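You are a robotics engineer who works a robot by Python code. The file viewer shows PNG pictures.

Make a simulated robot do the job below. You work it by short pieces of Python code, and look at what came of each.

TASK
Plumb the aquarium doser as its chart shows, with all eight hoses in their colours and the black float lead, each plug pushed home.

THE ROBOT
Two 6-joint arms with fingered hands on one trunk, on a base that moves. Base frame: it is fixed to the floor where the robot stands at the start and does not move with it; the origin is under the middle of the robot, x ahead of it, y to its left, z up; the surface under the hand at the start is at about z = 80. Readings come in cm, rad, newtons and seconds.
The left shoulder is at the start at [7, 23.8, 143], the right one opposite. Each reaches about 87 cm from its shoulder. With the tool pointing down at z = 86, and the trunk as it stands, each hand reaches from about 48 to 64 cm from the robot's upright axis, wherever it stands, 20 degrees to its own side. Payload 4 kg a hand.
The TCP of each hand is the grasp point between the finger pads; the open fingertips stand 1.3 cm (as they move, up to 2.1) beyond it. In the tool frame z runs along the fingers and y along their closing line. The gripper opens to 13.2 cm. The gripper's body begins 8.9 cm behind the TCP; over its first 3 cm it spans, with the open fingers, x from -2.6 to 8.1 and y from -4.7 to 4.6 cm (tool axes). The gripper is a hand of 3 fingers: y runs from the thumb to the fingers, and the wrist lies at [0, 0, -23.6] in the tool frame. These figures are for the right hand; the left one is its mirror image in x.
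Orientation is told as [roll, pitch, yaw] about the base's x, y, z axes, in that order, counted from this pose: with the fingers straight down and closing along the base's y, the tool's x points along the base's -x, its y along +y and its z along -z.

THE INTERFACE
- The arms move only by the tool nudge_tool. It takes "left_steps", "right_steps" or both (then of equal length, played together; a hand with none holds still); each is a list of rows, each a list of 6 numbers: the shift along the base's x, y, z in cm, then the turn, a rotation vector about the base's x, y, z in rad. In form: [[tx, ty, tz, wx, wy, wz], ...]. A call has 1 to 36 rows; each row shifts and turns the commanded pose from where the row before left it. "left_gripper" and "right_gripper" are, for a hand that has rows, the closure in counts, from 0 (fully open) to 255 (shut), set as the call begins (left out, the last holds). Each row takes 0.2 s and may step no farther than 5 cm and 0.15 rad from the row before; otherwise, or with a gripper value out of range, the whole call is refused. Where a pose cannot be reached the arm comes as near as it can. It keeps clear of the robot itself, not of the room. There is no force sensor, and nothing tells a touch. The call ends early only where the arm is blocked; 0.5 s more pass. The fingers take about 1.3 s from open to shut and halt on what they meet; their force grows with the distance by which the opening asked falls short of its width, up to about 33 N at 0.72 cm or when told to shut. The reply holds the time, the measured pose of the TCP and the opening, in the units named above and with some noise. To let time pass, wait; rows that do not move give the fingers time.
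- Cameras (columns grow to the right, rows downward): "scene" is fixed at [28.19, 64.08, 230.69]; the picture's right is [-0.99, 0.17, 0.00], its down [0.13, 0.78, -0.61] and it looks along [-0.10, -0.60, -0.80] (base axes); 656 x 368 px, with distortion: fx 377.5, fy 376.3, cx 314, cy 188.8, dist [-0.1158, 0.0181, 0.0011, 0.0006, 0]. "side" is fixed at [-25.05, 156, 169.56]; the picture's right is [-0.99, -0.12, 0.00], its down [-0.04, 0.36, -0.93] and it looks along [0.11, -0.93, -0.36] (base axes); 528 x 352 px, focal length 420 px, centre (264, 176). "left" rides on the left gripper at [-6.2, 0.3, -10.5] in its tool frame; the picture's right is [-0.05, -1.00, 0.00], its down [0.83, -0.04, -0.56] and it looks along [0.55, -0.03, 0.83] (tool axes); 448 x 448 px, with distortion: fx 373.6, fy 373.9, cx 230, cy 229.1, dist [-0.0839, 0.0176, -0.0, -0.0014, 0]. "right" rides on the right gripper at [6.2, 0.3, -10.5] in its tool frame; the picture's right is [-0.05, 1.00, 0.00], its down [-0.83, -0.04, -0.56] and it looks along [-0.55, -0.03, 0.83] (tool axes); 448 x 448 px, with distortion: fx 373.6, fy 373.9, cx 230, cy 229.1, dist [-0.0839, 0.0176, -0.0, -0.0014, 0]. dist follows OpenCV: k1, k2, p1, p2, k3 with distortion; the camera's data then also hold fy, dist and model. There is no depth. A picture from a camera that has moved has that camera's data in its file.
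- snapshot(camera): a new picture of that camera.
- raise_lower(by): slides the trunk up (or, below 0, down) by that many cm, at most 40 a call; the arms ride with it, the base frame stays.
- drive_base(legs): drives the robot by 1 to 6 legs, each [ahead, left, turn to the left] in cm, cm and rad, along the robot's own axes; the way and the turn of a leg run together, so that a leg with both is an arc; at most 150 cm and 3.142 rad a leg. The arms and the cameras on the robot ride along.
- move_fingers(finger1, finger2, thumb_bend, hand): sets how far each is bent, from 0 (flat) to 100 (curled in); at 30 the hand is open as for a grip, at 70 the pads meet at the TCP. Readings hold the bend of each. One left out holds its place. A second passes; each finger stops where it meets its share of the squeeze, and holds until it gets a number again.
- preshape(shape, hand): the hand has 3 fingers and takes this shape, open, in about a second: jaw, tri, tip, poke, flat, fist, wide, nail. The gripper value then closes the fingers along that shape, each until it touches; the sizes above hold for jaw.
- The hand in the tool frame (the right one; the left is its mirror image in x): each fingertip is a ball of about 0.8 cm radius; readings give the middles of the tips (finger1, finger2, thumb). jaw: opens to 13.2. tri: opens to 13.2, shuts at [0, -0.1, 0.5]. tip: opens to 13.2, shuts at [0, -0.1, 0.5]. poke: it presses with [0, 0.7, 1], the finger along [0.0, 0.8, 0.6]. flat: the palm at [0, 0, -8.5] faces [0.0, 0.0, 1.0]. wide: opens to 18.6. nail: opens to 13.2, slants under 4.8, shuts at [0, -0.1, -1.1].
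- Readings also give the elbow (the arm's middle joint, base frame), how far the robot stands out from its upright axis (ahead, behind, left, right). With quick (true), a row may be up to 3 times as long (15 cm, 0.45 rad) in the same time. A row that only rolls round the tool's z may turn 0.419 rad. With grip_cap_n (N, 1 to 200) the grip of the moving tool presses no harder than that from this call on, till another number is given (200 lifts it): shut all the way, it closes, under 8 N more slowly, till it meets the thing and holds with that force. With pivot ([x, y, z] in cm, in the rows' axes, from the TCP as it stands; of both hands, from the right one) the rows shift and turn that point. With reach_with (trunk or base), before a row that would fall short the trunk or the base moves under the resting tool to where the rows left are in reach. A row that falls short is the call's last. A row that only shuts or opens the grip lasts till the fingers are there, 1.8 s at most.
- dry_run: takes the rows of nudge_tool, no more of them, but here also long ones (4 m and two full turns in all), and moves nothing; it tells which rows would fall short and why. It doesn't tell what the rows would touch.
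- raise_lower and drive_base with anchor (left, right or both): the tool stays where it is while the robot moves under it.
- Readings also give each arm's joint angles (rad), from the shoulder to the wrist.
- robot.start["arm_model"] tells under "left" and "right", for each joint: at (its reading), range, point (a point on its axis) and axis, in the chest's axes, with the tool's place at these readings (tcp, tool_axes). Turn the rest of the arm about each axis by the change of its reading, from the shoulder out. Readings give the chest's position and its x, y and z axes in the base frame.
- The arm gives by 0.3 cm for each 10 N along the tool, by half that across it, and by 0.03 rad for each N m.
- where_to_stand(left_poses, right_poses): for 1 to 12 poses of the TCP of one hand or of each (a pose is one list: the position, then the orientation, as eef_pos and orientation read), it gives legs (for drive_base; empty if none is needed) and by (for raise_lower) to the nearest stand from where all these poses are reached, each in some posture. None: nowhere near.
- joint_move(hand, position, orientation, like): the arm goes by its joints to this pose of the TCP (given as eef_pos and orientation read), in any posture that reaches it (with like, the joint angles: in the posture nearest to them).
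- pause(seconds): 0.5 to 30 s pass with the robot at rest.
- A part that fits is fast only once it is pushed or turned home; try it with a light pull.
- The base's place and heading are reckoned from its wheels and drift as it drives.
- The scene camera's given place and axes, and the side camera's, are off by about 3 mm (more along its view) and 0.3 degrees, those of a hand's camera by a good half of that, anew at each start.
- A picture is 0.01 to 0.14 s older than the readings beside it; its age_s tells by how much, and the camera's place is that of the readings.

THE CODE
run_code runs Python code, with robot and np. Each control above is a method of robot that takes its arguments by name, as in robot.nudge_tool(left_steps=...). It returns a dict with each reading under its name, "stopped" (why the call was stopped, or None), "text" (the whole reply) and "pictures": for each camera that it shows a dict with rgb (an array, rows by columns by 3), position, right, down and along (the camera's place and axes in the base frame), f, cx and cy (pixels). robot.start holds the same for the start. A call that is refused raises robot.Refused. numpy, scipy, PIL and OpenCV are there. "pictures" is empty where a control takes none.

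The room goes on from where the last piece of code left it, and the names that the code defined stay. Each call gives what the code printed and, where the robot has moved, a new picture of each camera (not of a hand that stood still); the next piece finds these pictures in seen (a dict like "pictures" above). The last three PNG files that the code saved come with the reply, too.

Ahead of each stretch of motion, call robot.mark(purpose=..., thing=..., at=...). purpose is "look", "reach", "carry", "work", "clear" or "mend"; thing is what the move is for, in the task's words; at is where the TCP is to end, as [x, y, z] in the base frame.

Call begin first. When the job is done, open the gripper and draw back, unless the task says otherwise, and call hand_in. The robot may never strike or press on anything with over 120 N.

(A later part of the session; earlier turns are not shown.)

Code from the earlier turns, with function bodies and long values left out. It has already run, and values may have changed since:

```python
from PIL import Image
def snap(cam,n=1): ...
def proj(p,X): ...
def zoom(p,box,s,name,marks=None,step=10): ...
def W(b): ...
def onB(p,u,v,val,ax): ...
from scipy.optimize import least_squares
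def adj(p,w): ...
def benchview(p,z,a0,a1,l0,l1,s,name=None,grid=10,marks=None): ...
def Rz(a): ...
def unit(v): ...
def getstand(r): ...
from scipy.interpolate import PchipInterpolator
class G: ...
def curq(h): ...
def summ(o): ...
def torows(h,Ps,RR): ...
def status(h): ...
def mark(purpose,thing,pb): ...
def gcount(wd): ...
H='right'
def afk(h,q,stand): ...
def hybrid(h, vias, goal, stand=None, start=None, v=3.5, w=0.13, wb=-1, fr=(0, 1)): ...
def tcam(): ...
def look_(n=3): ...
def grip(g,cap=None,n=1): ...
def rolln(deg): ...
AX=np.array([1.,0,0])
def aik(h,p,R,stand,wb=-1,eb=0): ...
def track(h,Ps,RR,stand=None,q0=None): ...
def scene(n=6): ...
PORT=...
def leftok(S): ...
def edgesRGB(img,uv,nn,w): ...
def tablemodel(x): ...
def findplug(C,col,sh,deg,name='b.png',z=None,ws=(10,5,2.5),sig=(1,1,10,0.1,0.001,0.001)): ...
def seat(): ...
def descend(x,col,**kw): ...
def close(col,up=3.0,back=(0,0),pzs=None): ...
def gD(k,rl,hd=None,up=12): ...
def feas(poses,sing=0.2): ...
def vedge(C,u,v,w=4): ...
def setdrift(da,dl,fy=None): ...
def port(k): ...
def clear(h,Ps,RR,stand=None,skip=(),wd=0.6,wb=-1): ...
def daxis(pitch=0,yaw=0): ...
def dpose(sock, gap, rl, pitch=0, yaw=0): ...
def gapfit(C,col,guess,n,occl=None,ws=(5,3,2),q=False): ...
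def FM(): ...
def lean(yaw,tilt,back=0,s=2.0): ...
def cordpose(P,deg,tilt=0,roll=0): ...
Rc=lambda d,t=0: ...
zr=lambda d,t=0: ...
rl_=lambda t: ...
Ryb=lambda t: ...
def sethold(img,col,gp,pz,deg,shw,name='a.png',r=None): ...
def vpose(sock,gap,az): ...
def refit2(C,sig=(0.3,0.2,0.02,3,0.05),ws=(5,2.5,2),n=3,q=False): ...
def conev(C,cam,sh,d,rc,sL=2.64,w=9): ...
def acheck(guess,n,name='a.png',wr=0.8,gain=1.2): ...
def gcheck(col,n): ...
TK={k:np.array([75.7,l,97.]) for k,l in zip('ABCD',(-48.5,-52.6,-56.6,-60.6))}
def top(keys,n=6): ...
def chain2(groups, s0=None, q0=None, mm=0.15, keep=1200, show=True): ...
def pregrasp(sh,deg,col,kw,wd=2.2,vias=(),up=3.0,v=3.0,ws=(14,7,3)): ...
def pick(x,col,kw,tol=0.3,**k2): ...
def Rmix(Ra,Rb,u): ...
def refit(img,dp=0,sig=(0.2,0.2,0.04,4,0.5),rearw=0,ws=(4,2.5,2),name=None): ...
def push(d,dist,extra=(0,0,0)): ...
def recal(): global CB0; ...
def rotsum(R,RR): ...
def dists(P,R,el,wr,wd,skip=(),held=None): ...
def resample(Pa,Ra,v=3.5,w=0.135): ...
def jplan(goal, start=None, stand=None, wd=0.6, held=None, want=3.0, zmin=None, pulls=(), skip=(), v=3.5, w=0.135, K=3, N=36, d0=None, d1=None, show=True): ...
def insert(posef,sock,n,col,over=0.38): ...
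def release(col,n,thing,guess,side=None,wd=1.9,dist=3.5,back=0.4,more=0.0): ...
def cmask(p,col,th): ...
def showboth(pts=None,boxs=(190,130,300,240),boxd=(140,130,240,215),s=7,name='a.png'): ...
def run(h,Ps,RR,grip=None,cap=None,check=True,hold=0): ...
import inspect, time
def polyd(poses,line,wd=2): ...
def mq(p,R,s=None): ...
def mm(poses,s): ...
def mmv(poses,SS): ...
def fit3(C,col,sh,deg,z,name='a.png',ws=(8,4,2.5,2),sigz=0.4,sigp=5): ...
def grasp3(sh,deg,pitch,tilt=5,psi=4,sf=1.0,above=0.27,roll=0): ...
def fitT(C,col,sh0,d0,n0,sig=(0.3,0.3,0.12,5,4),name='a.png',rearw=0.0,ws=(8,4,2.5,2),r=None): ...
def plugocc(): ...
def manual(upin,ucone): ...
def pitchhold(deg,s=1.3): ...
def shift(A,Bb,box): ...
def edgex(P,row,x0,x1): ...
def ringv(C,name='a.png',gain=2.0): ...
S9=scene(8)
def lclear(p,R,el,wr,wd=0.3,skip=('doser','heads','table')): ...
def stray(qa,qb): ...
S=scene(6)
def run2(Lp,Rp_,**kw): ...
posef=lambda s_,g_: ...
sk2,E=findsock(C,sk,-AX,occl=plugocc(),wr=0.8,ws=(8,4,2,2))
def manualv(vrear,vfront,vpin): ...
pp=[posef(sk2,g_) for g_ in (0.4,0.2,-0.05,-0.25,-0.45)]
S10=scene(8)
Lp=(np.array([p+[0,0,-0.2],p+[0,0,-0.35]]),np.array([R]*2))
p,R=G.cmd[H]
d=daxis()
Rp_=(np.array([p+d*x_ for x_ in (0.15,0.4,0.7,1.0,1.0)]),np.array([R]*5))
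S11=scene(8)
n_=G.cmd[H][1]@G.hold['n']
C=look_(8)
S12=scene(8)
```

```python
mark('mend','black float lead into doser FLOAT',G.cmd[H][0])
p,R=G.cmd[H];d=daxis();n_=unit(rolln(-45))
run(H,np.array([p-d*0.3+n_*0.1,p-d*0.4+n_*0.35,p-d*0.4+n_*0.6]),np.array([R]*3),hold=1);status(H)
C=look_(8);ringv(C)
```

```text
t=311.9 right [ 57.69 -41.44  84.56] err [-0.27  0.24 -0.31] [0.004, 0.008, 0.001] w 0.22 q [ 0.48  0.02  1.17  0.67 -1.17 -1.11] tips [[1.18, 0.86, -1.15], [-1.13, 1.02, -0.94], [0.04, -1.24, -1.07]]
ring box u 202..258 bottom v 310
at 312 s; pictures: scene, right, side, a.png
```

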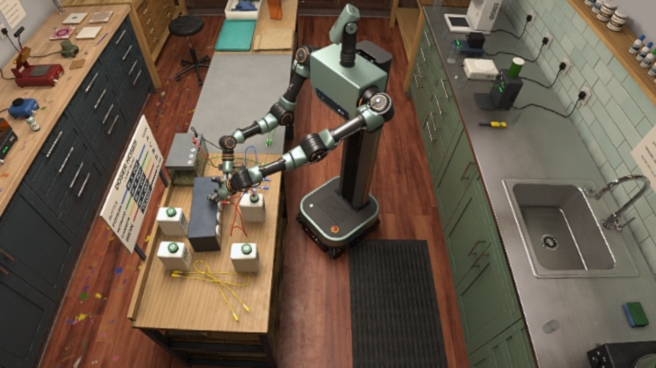

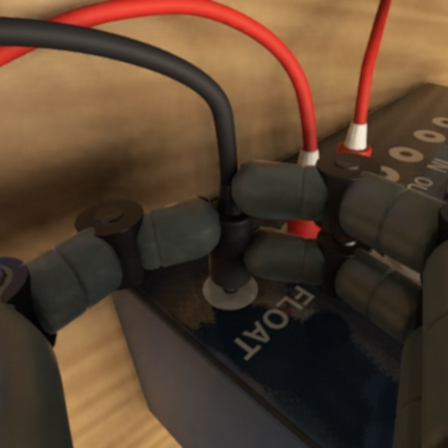

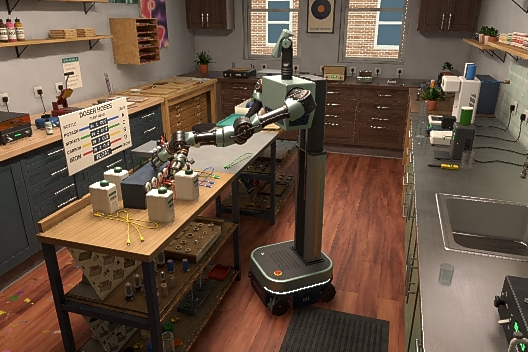

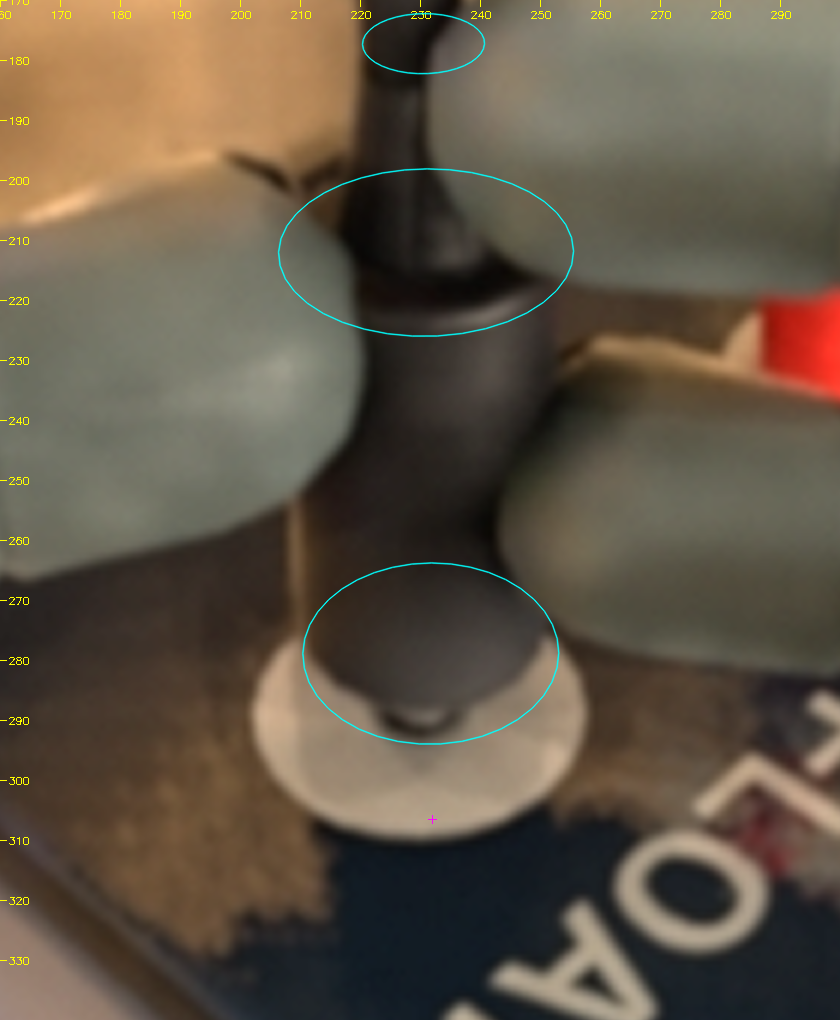

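```python
zoom(np.clip((C['rgb']/255.)**0.6*300,0,255).astype(np.uint8),(200,140,448,448),4,'a.png',step=20)
S13=scene(12);Sd=snap('side',12)
Image.fromarray(np.hstack([zoom(np.clip((S13['rgb']/255.)**0.7*280,0,255).astype(np.uint8),(205,150,255,210),14,None),zoom(np.clip((Sd['rgb']/255.)**0.7*280,0,255).astype(np.uint8),(150,135,200,195),14,None)])).save('b.png')
```

```text
at 312 s; pictures: a.png, b.png
```

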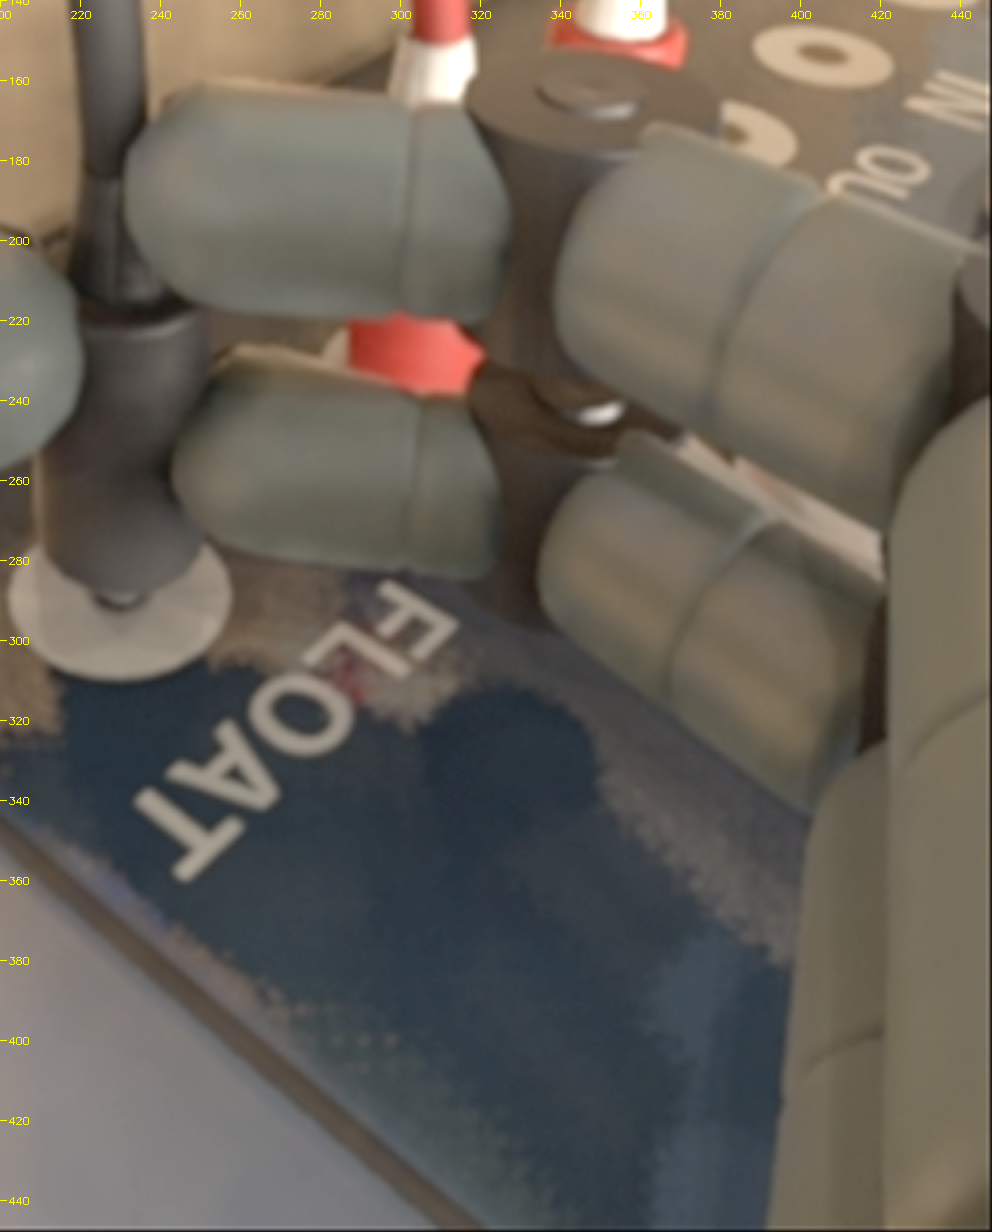

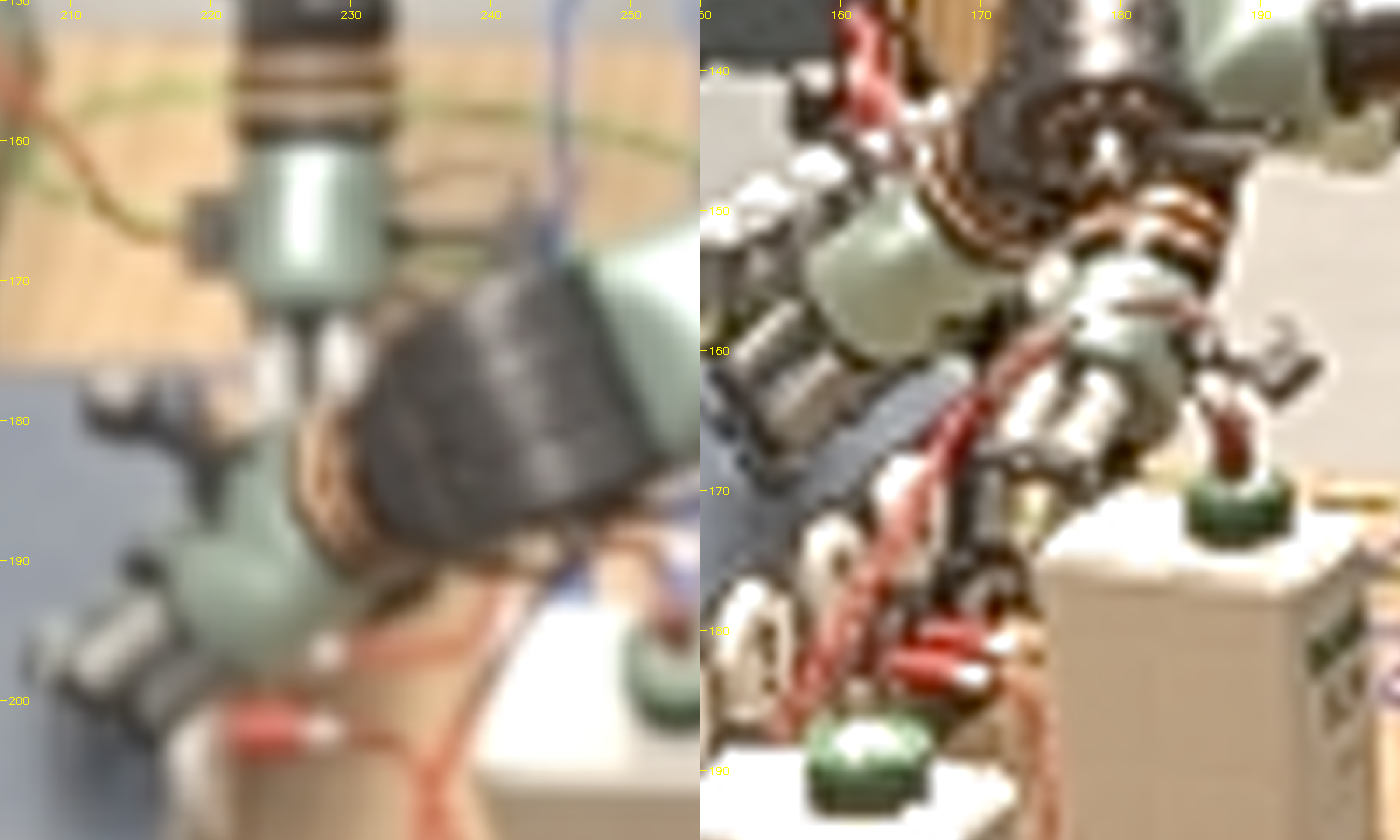

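```python
mark('work','doser steadied by the left hand; black plug into FLOAT',G.cmd[H][0]+[0.9,0,0])
p,R=G.cmd['left'];Lp=(np.array([p+[0,0,-z_] for z_ in (0.35,0.7,1.0)]),np.array([R]*3))
p,R=G.cmd[H];d=daxis();Rp_=(np.array([p-n_*0.15,p-n_*0.28]+[p-n_*0.3+d*x_ for x_ in (0.1,0.35,0.6,0.8,0.8)]),np.array([R]*7))
run2(Lp,Rp_)
C=look_(8);ringv(C);S14=scene(8);print([edgex(P,188,189,200) for P in (S12,S13,S14)]);print(G.r['chest position'],G.r['chest axes'])
```

```text
t=313.8 left [ 61.85 -30.76  95.51] err [0.41 0.48 1.55] [0.008, -0.02, 0.003] w 0.58 q [ 1.18 -0.26  0.22  0.53 -0.83  0.6 ] tips [[-1.23, 0.94, 0.51], [1.19, 0.81, 0.4], [0.06, -1.17, 0.38]]
t=313.8 right [ 58.28 -41.54  84.62] err [-0.48 -0.12 -0.03] [0.005, 0.006, 0.003] w 0.22 q [ 0.51  0.03  1.11  0.69 -1.16 -1.13] tips [[1.18, 0.86, -1.15], [-1.13, 1.02, -0.94], [0.04, -1.24, -1.07]]
ring box u 190..275 bottom v 305
[192.59, 192.55, 192.58]
[-15.24, -72.11, 128.81] [[0.8846, 0.4664, 0.0011], [-0.4664, 0.8846, -0.0005], [-0.0012, 0.0, 1.0]]
at 314 s; pictures: scene, right, side, a.png
```

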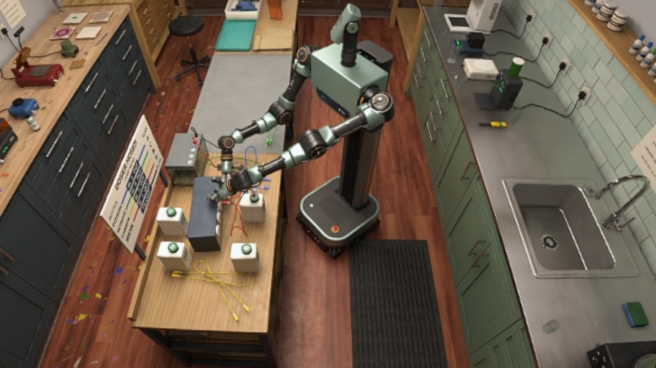

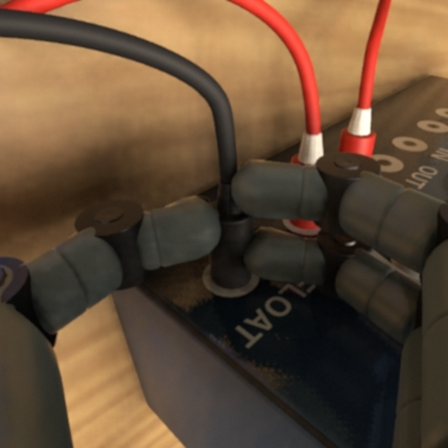

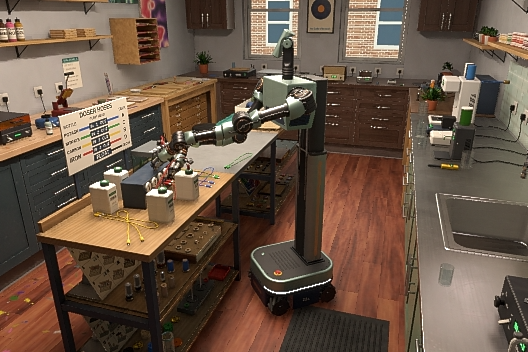

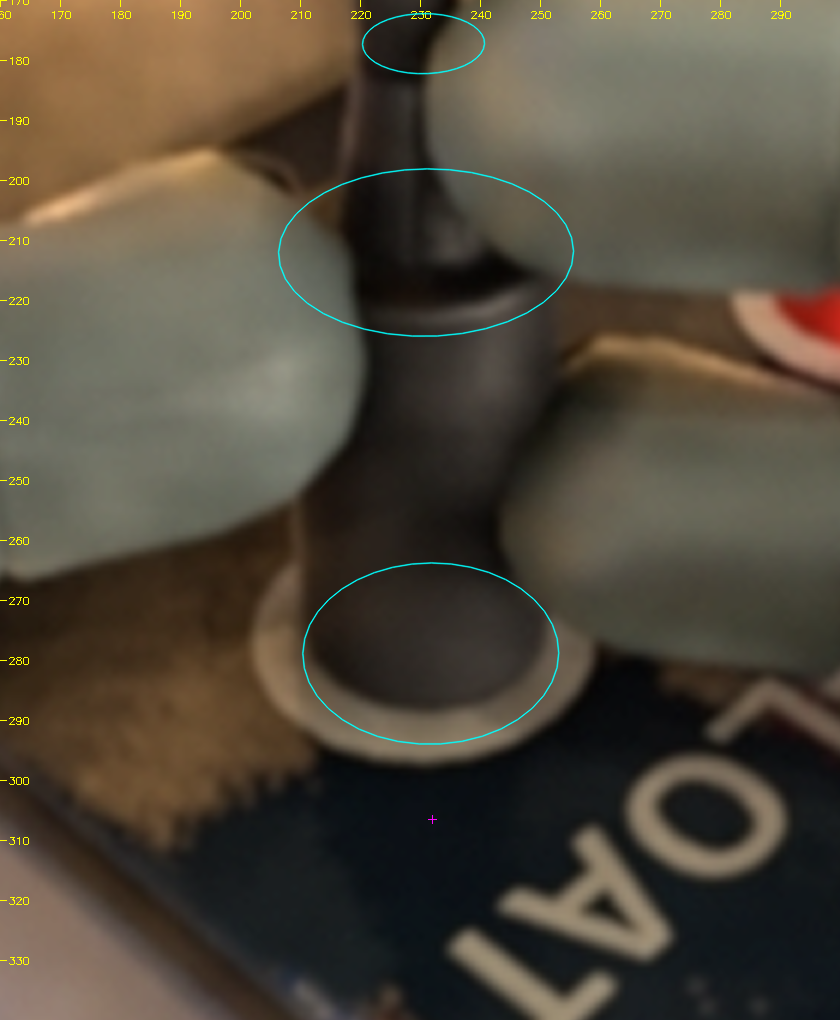

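```python
push(daxis(),0.3)
C=look_(8);ringv(C,gain=3);S15=scene(8);print([edgex(P,188,189,200) for P in (S14,S15)])
im=C['rgb'].astype(float).mean(2);print(np.round(im[278:304,228:234].mean(1)))
```

```text
t=314.6 right [ 58.29 -41.55  84.62] err [-0.77 -0.15 -0.03] [0.005, 0.006, 0.005] w 0.22 q [ 0.52  0.03  1.09  0.69 -1.15 -1.13] tips [[1.18, 0.86, -1.15], [-1.13, 1.02, -0.94], [0.04, -1.24, -1.07]]
ring box u 190..275 bottom v 307
[192.58, 192.59]
[23. 23. 22. 21. 21. 20. 20. 20. 20. 19. 25. 36. 44. 47. 49. 52. 55. 53. 39. 19.  6.  6.  7.  8.  8.  8.]
at 315 s; pictures: scene, side, a.png
```

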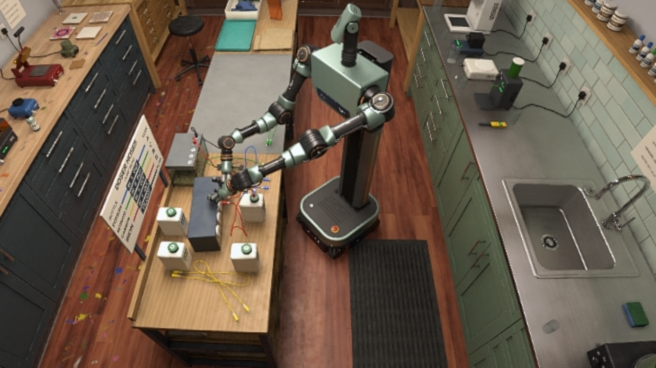

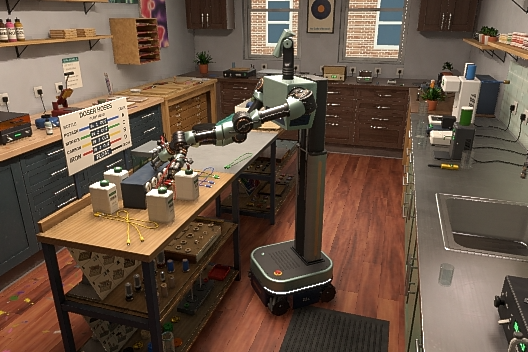

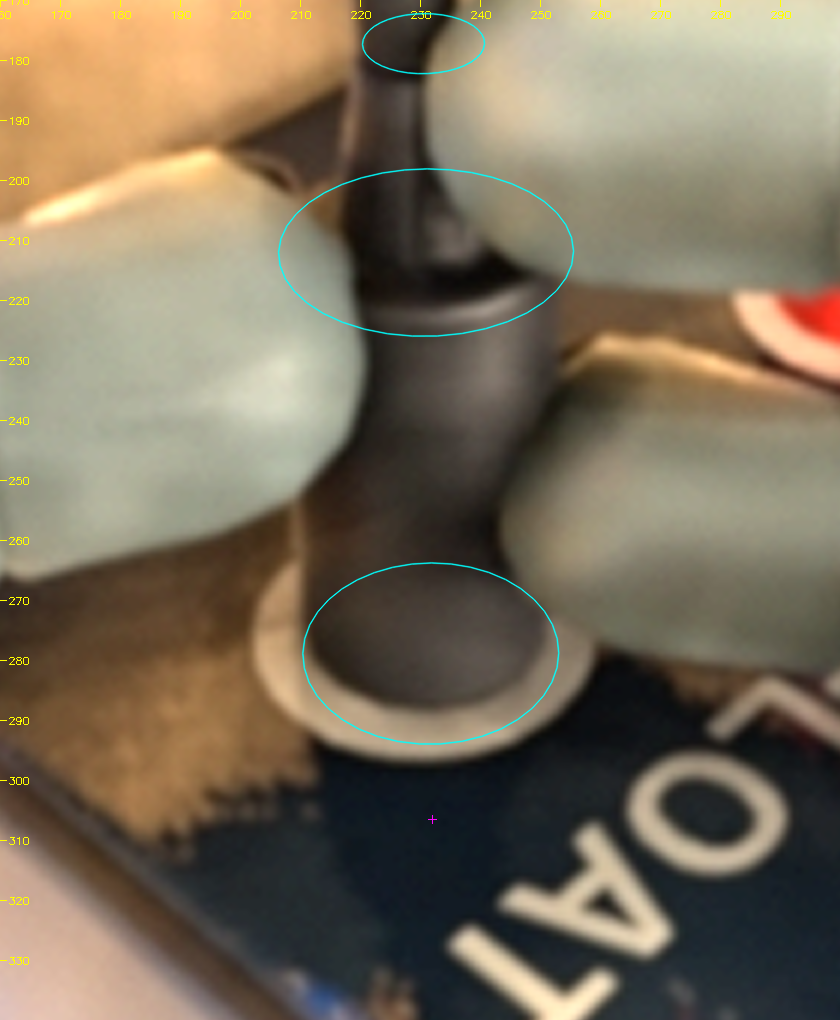

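```python
def band(C,u=231):
    im=C['rgb'].astype(float).mean(2);return np.round(im[274:312,u-3:u+3].mean(1)).astype(int).tolist()
p,R=G.cmd[H];d=daxis()
run(H,np.array([p-d*0.6,p-d*0.7,p-d*0.75,p-d*1.1,p-d*1.4]),np.array([R]*5),grip=gcount(1.7));status(H)
C=look_(8);ringv(C,'b.png',gain=2.5);print(band(C))
grip(255,200);p,R=G.cmd[H]
push(d,0.6);C=look_(8);ringv(C,gain=2.5);print(band(C))
```

```text
t=316.9 right [ 57.64 -41.51  84.69] err [-0.02 -0.02  0.04] [0.007, -0.002, -0.001] w 1.77 q [ 0.49  0.02  1.14  0.67 -1.16 -1.11] tips [[1.19, 1.62, -1.11], [-1.21, 1.73, -1.05], [0.05, -1.84, -1.21]]
ring box u 200..256 bottom v 307
[27, 28, 28, 30, 30, 31, 32, 33, 33, 34, 34, 35, 35, 36, 36, 36, 36, 36, 36, 35, 35, 34, 34, 33, 32, 36, 51, 64, 69, 71, 74, 75, 64, 39, 16, 11, 12, 12]
t=318.0 right [ 57.62 -41.51  84.67] err [-0.03 -0.02  0.02] [0.008, -0.004, 0.0] w 0.48 q [ 0.49  0.02  1.14  0.67 -1.16 -1.11] tips [[1.22, 0.65, -1.26], [-1.24, 1.06, -1.06], [0.01, -1.34, -1.14]]
t=319.1 right [ 57.69 -41.63  84.56] err [-0.56 -0.18 -0.09] [0.008, 0.004, -0.002] w 0.14 q [ 0.5   0.02  1.12  0.68 -1.15 -1.12] tips [[1.24, 0.51, -1.1], [-1.24, 1.06, -1.06], [0.07, -1.29, -1.08]]
ring box u 202..259 bottom v 308
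[24, 26, 27, 28, 29, 30, 30, 31, 32, 32, 33, 34, 34, 34, 35, 35, 35, 35, 34, 34, 33, 33, 32, 32, 31, 32, 45, 59, 64, 66, 68, 71, 64, 40, 14, 9, 10, 11]
at 319 s; pictures: scene, right, side, b.png, a.png
```

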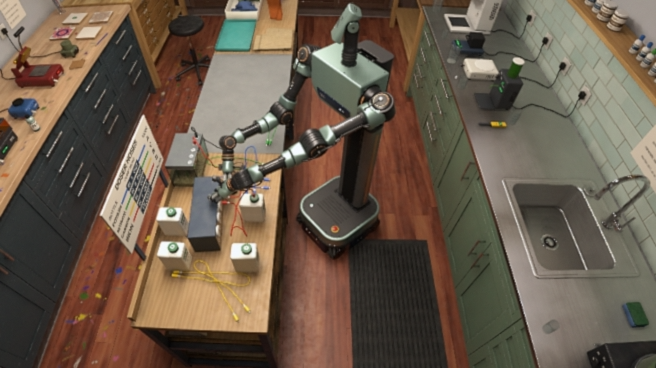

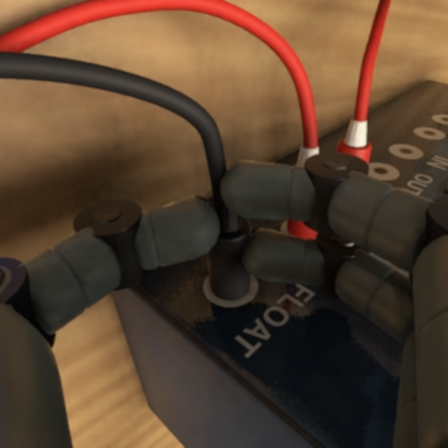

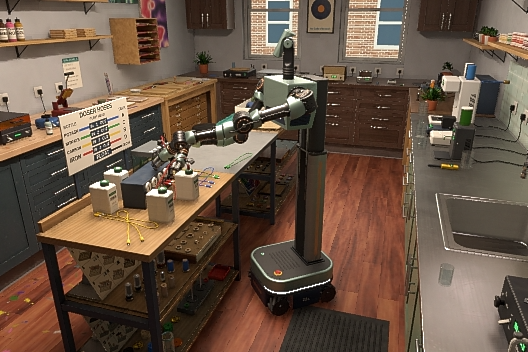

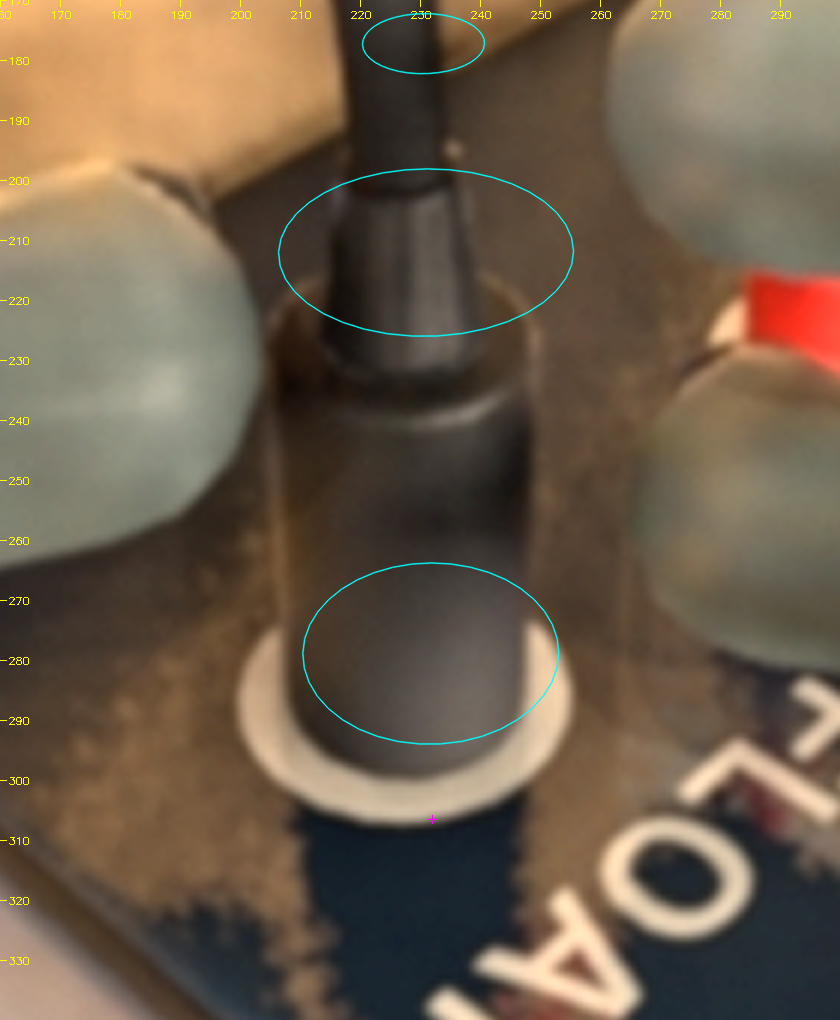

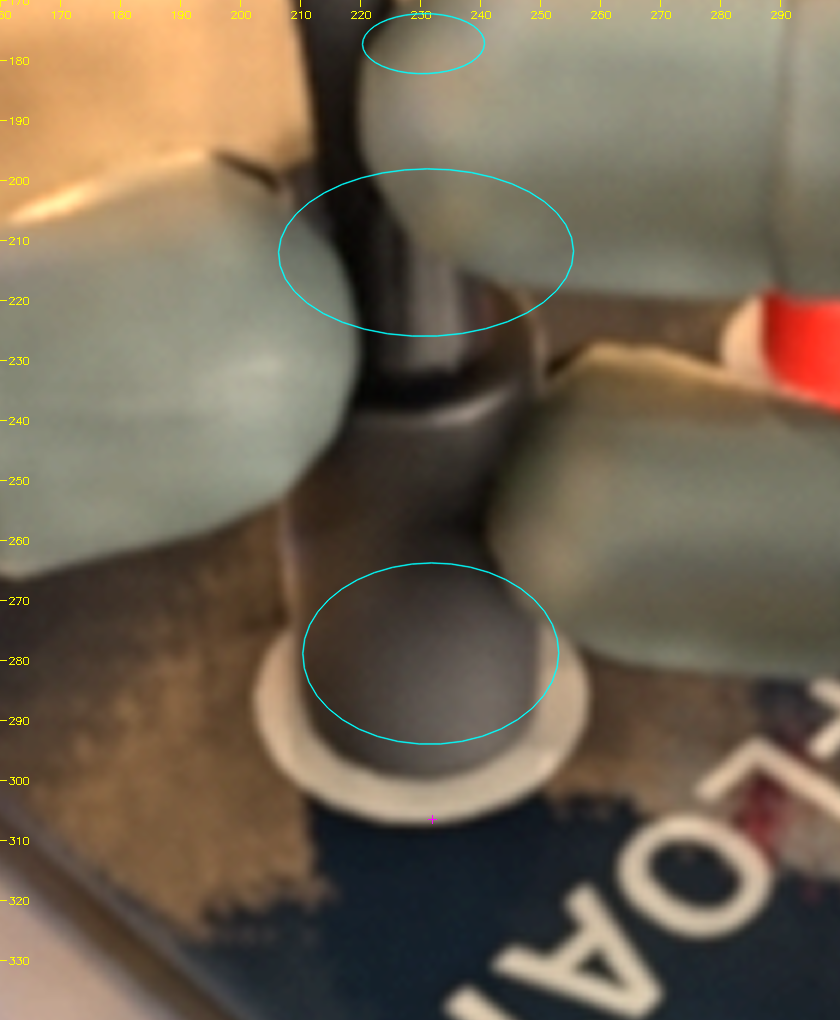

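```python
s=getstand(G.r);print(s,curq('left'))
qpark=np.array([-0.5,0.18,1.45,0.0,-0.85,0.5]);pp_,Rp0,el,wr=afk('left',qpark,s);print(pp_,el,wr,Rz(-s[3])@(pp_-[s[0],s[1],0]))
pL,RLc=G.cmd['left']
A=(np.array([pL+[-0.1,0,0.9],pL+[-0.3,0,2.0],pL+[-1.2,0.2,4.2],pL+[-3.0,0.5,7.0]]),np.array([RLc]*4))
Bp=hybrid('left',[np.array([50,-28.5,109.]),np.array([36,-26,108.]),np.array([22,-26,96.])],(pp_,Rp0),start=(A[0][-1],RLc),v=4.6,w=0.14,fr=(0.1,0.95))
Lp=(np.vstack([A[0],Bp[0]]),np.concatenate([A[1],Bp[1]]))
o=track('left',Lp[0][3:],Lp[1][3:]);print(summ(o));print([(round(float(lclear(p,R,x[3],x[4],skip=('doser','heads'))[0][0]),1)) for p,R,x in zip(Lp[0][3:],Lp[1][3:],o)])
print(np.round([x[0] for x in o][::3],2))
print(robot.dry_run(left_steps=torows('left',*Lp))['text'])
```

```text
[ -2.21 -73.57 128.9    0.67] [ 1.18 -0.26  0.22  0.53 -0.84  0.61]
[ -6.05 -33.08  55.56] [-23.34 -52.65  99.97] [ -5.54 -37.12  78.85] [22.   34.21 55.56]
rows 24 minmargin 0.08@10 maxstep 0.85 endq [-0.5   0.18  1.45  0.   -0.85  0.5 ] elbowz 97
[3.2, 3.5, 4.2, 4.3, 4.3, 4.1, 5.2, 8.3, 11.4, 13.9, 15.5, 17.0, 19.1, 19.4, 20.1, 21.4, 23.0, 25.1, 26.1, 27.4, 28.8, 30.1, 31.1, 31.6]
[[ 0.84 -0.29  1.07  0.33 -1.33  0.81]
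 [ 0.54 -0.29  1.68  0.33 -1.33  0.81]
 [ 0.17 -0.21  2.18  0.28 -1.25  0.76]
 [-0.18 -0.02  2.43  0.22 -1.17  0.71]
 [-0.43  0.24  2.42  0.17 -1.09  0.66]
 [-0.62  0.35  2.3   0.11 -1.01  0.61]
 [-0.68  0.3   2.06  0.06 -0.93  0.55]
 [-0.6   0.21  1.7   0.01 -0.86  0.5 ]]
left hand would fall short: row 7, 8, 9, 10, 11, 12, 13, 14, 19, 20, 21, 22, 23, 24, 25, 26 (row 7: the arm would meet the robot's body; short by 0.5 cm and 0.017 rad; another posture of the arm reaches the last pose; with reach_with the robot looks for a place from which the rows are in reach)
left fingertips at the last pose, as now bent (base frame): [[-10.2, -31.4, 55.1], [-12.0, -29.8, 55.3], [-12.5, -32.3, 55.0]]
at 319 s; pictures: scene, side
```

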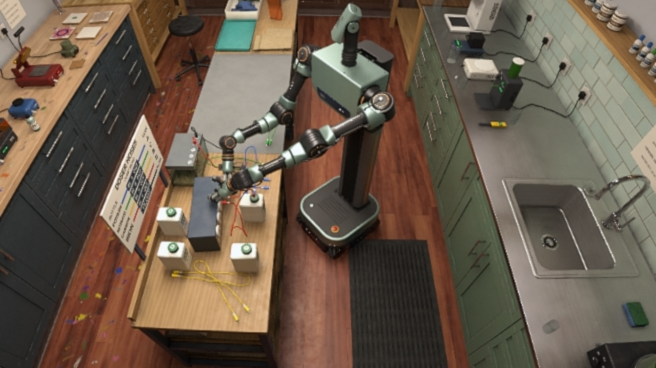

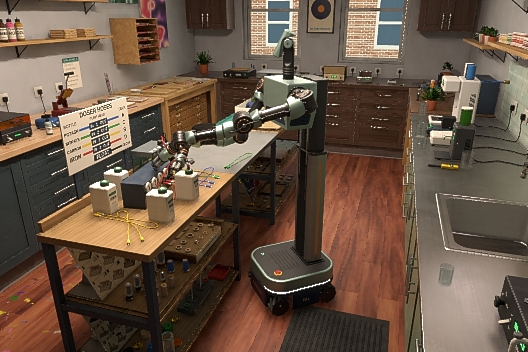

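```python
def jpath(h,qs,s,start=None,v=4.6,w=0.14):
    qs=np.array(qs,float);Pk=afk(h,qs,s)[0];c=np.r_[0,np.cumsum(np.linalg.norm(np.diff(Pk,axis=0),axis=1)+1)];t=np.linspace(0,c[-1],121)
    Q=PchipInterpolator(c,qs)(t);P,R,el,wr=afk(h,Q,s)
    if start is not None: P=P+(start[0]-P[0])*np.clip(1-t/c[1],0,1)[:,None]
    return resample(P,R,v,w)
q0_=aik('left',A[0][-1],RLc,s,-1,0)[0];print(q0_)
qpark=np.array([-0.25,0.42,1.15,0.0,-0.8,0.6])
Bp=jpath('left',[q0_,[0.72,-0.12,1.5,0.3,-1.3,0.8],[0.35,0.22,1.85,0.2,-1.1,0.7],[-0.05,0.42,1.65,0.1,-0.9,0.65],qpark],s)
Lp=(np.vstack([A[0],Bp[0]]),np.concatenate([A[1],Bp[1]]))
o=track('left',Lp[0][3:],Lp[1][3:]);print(summ(o));print([(round(float(lclear(p,R,x[3],x[4],skip=('doser','heads'))[0][0]),1)) for p,R,x in zip(Lp[0][3:],Lp[1][3:],o)])
print(np.round(Lp[0][::3]).tolist(),Rz(-s[3])@(Lp[0][-1]-[s[0],s[1],0]))
print(robot.dry_run(left_steps=torows('left',*Lp))['text'])
```

```text
[ 0.84 -0.29  1.07  0.33 -1.33  0.81]
rows 26 minmargin 0.11@0 maxstep 0.85 endq [-0.25  0.42  1.15  0.   -0.8   0.6 ] elbowz 99
[3.2, 4.4, 5.1, 5.5, 5.5, 5.8, 6.2, 7.4, 10.0, 9.4, 8.8, 9.7, 10.9, 12.3, 12.6, 13.2, 15.0, 16.1, 17.4, 19.6, 22.1, 24.7, 27.5, 30.5, 33.7, 35.2]
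[[61.0, -31.0, 95.0], [58.0, -31.0, 101.0], [55.0, -23.0, 108.0], [46.0, -13.0, 110.0], [36.0, -7.0, 105.0], [28.0, -5.0, 94.0], [20.0, -5.0, 84.0], [11.0, -7.0, 73.0], [2.0, -10.0, 65.0], [-9.0, -13.0, 58.0]] [29.72 52.27 57.08]
every row is in reach
left fingertips at the last pose, as now bent (base frame): [[-11.9, -11.6, 56.5], [-13.7, -10.2, 57.3], [-14.1, -12.7, 56.4]]
at 319 s; pictures: scene, side
```

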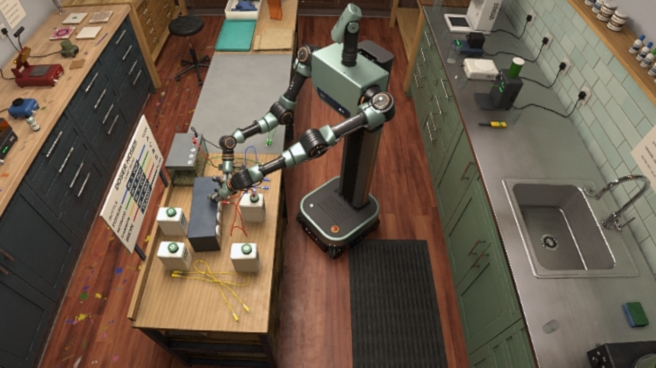

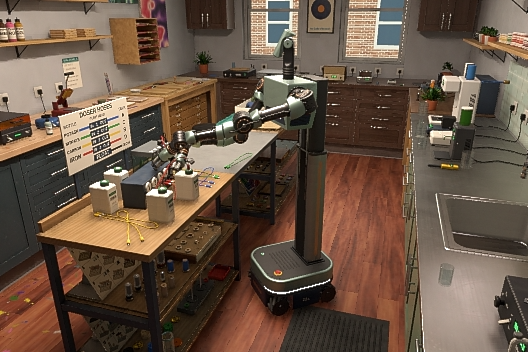

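```python
qpark=np.array([-0.2,0.3,0.95,0.0,-0.7,0.6])
Bp=jpath('left',[q0_,[0.72,-0.12,1.5,0.3,-1.3,0.8],[0.35,0.2,1.85,0.2,-1.1,0.7],[-0.05,0.36,1.6,0.1,-0.9,0.65],qpark],s)
Lp=(np.vstack([A[0],Bp[0]]),np.concatenate([A[1],Bp[1]]))
t_=robot.dry_run(left_steps=torows('left',*Lp))['text'];print(t_,Rz(-s[3])@(Lp[0][-1]-[s[0],s[1],0]))
if 'every row' in t_:
    p,R=G.cmd[H];d=daxis();up=unit(rolln(-40))
    Ps=np.array([p-d*0.15,p-d*0.5,p-d*0.6+up*0.5,p-d*0.8+up*1.6,p-d*1.1+up*3.0,p-d*1.3+up*4.0]);Rp_=(Ps,np.array([R]*len(Ps)))
    mark('clear','black float lead; doser',Ps[-1])
    Lq=(np.vstack([[pL,pL],Lp[0]]),np.concatenate([[RLc,RLc],Lp[1]]))
    run2(Lq,Rp_,right_gripper=gcount(1.9))
    C=look_(8);zoom(C,(0,0,448,448),2,'c.png',step=50)
    S=scene(8);benchview(S,80.7,30,92,-115,28,8,'a.png')
```

```text
every row is in reach
left fingertips at the last pose, as now bent (base frame): [[-12.6, -18.8, 50.6], [-14.6, -17.6, 51.1], [-14.8, -20.1, 50.5]] [25.66 46.15 51.11]
t=326.6 left [-10.31 -21.26  51.2 ] err [0.24 0.17 0.09] [0.003, 0.002, 0.001] w 0.57 q [-0.15  0.29  0.89 -0.01 -0.71  0.59] tips [[-1.23, 0.94, 0.51], [1.2, 1.13, 0.65], [0.06, -1.17, 0.38]]
t=326.6 right [ 57.12 -44.28  87.73] err [ 0.16 -0.17  0.01] [0.005, -0.001, -0.001] w 1.93 q [ 0.41  0.06  1.37  0.68 -1.27 -1.03] tips [[1.15, 1.79, -1.02], [-1.18, 1.74, -1.16], [-0.03, -1.99, -1.16]]
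at 327 s; pictures: scene, right, left, side, c.png, a.png
```

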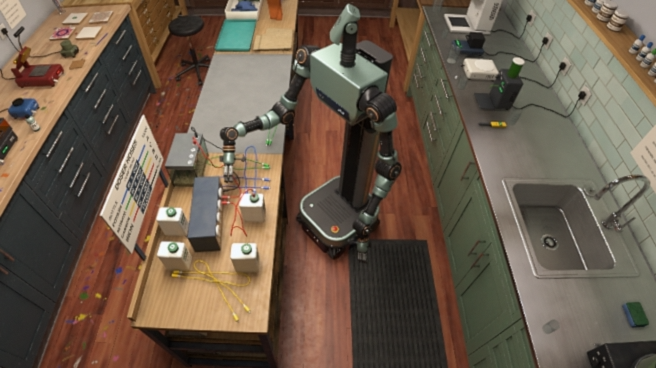

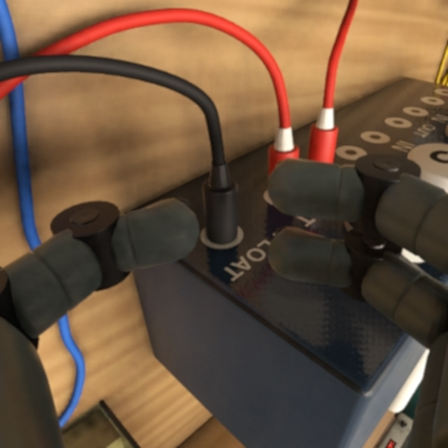

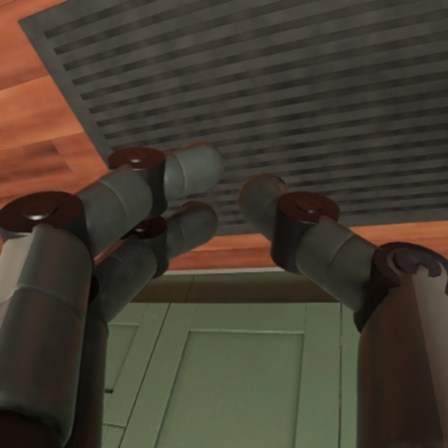

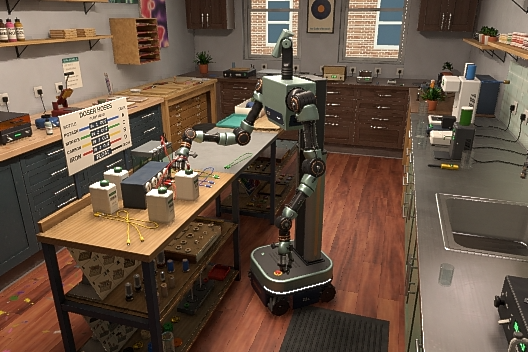

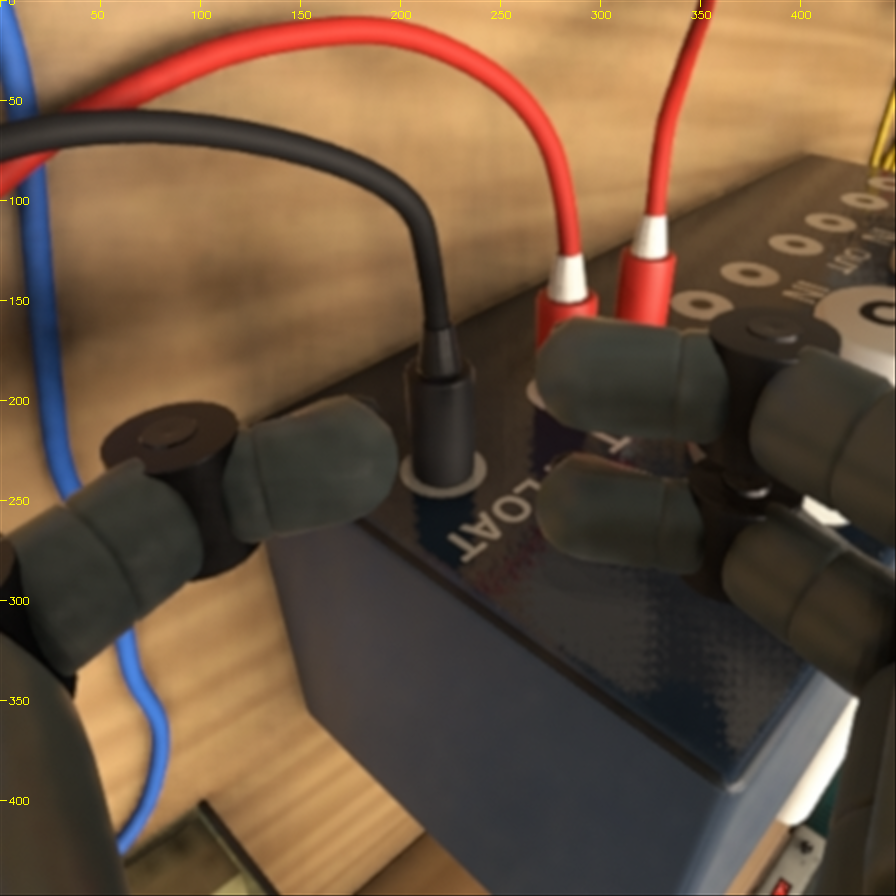

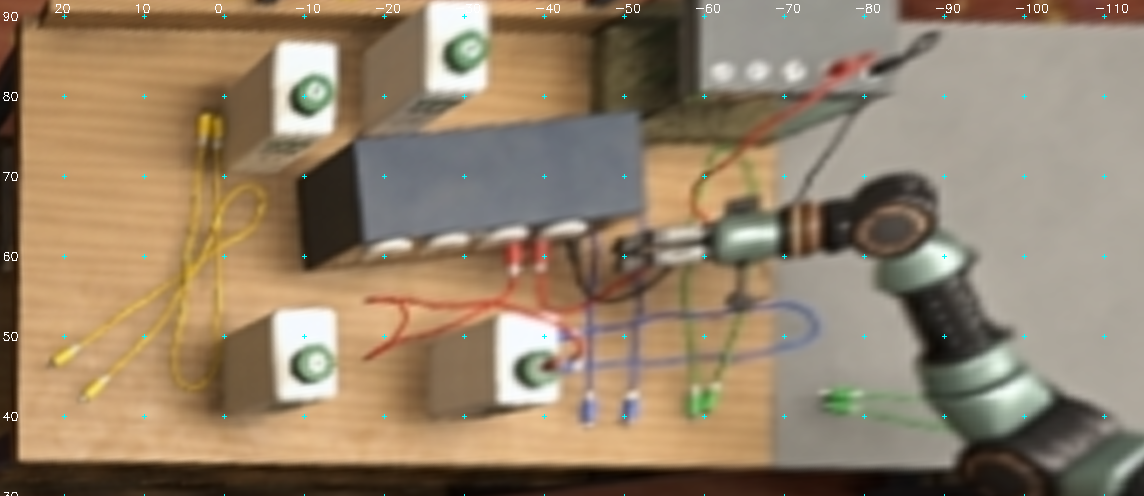

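```python
Sd0=snap('side',10)
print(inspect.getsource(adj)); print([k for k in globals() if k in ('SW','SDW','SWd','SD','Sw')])
Image.fromarray(np.hstack([zoom(S,(180,118,250,198),10,None),zoom(Sd0,(135,120,205,200),10,None)])).save('a.png')
print(proj(S,W([TK[k] for k in 'ABCDF'])).round(1),proj(Sd0,W([TK[k] for k in 'ABCDF'])).round(1))
```

```text
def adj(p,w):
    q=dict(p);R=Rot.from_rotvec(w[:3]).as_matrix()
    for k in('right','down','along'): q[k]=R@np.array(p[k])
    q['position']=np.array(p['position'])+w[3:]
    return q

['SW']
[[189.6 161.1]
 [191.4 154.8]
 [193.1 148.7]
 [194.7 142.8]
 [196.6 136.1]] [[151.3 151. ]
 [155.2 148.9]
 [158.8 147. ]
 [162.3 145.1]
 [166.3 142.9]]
at 327 s; pictures: a.png
```

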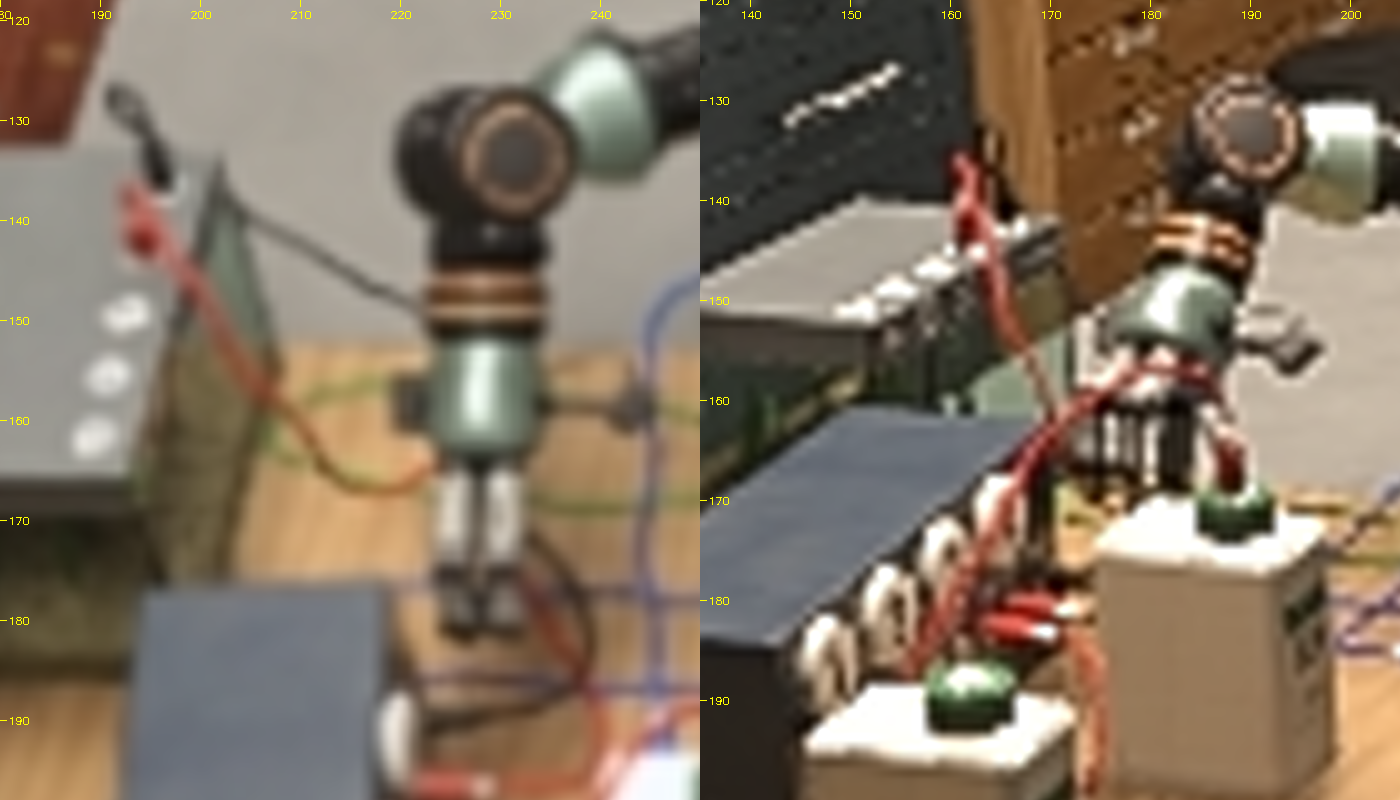

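```python
def match(ps,poly,zs=np.arange(80,110,0.1)):
    poly=np.array(poly,float);Pd=np.vstack([poly[i]+(poly[i+1]-poly[i])*u for i in range(len(poly)-1) for u in np.linspace(0,1,20)]);out=[]
    for u,v in ps:
        X=np.array([onB(S,u,v,z,2) for z in zs]);uv=proj(Sd0,W(X));d=np.linalg.norm(uv[:,None]-Pd[None],axis=2).min(1);i=d.argmin();out.append(np.r_[X[i],d[i]])
    return np.round(out,1)
print(match([(193,137),(196,142),(199,147),(202,153),(206.5,158),(210,162),(214,166)],[(161,135.5),(163,140),(164.5,147),(166,153),(169,158),(170.5,162),(171,170)]))
# the doser as it now stands
DY=0.108;DP=np.array([64.,-16,0])
dos=lambda p:Rz(DY)@(np.array(p,float)-DP)+DP
def port(k): return dos([58.2,PORT[k],85.25])+G.dr
print(dos([58.2,-40.8,85.25]),dos([70.2,-43.2,94]),proj(S,W([dos([70.2,-43.2,93.9]),dos([58.2,-43.2,93.9]),dos([70.2,-10.8,93.9]),dos([58.2,-10.8,93.9])])).round(1))
zoom(S,(175,170,235,255),10,'a.png',marks=proj(S,W([dos([a_,l_,93.9]) for a_ in (58.2,70.2) for l_ in (-43.2,-10.8)]+[dos([58.2,-10.8,80])])))
x,y=gapfit(C,'black',onB(C,222,234.5,85.25,2),-AX,occl=FM());print(x[:3]-dos([58.2,-40.8,85.25]))
```

```text
[[ 81.8 -74.1  87.5   0. ]
 [ 78.6 -68.6  89.3   0.1]
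 [ 75.4 -63.2  91.2   0.3]
 [ 66.2 -43.7 108.    0.9]
 [ 68.3 -51.4  96.    0. ]
 [ 66.4 -49.7  95.1   0. ]
 [ 64.9 -49.4  92.5   0. ]]
[ 60.91 -41.28  85.25] [ 73.1  -42.37  94.  ] [[193.9 175.3]
 [219.2 173.3]
 [187.1 234.7]
 [215.4 232.5]]
ring [ 60.11 -42.38  85.29   0.92] gap 0.052 lat -0.029 r 0.684 yaw -2.3 rms 0.27
[-0.8  -1.1   0.04]
at 327 s; pictures: a.png
```

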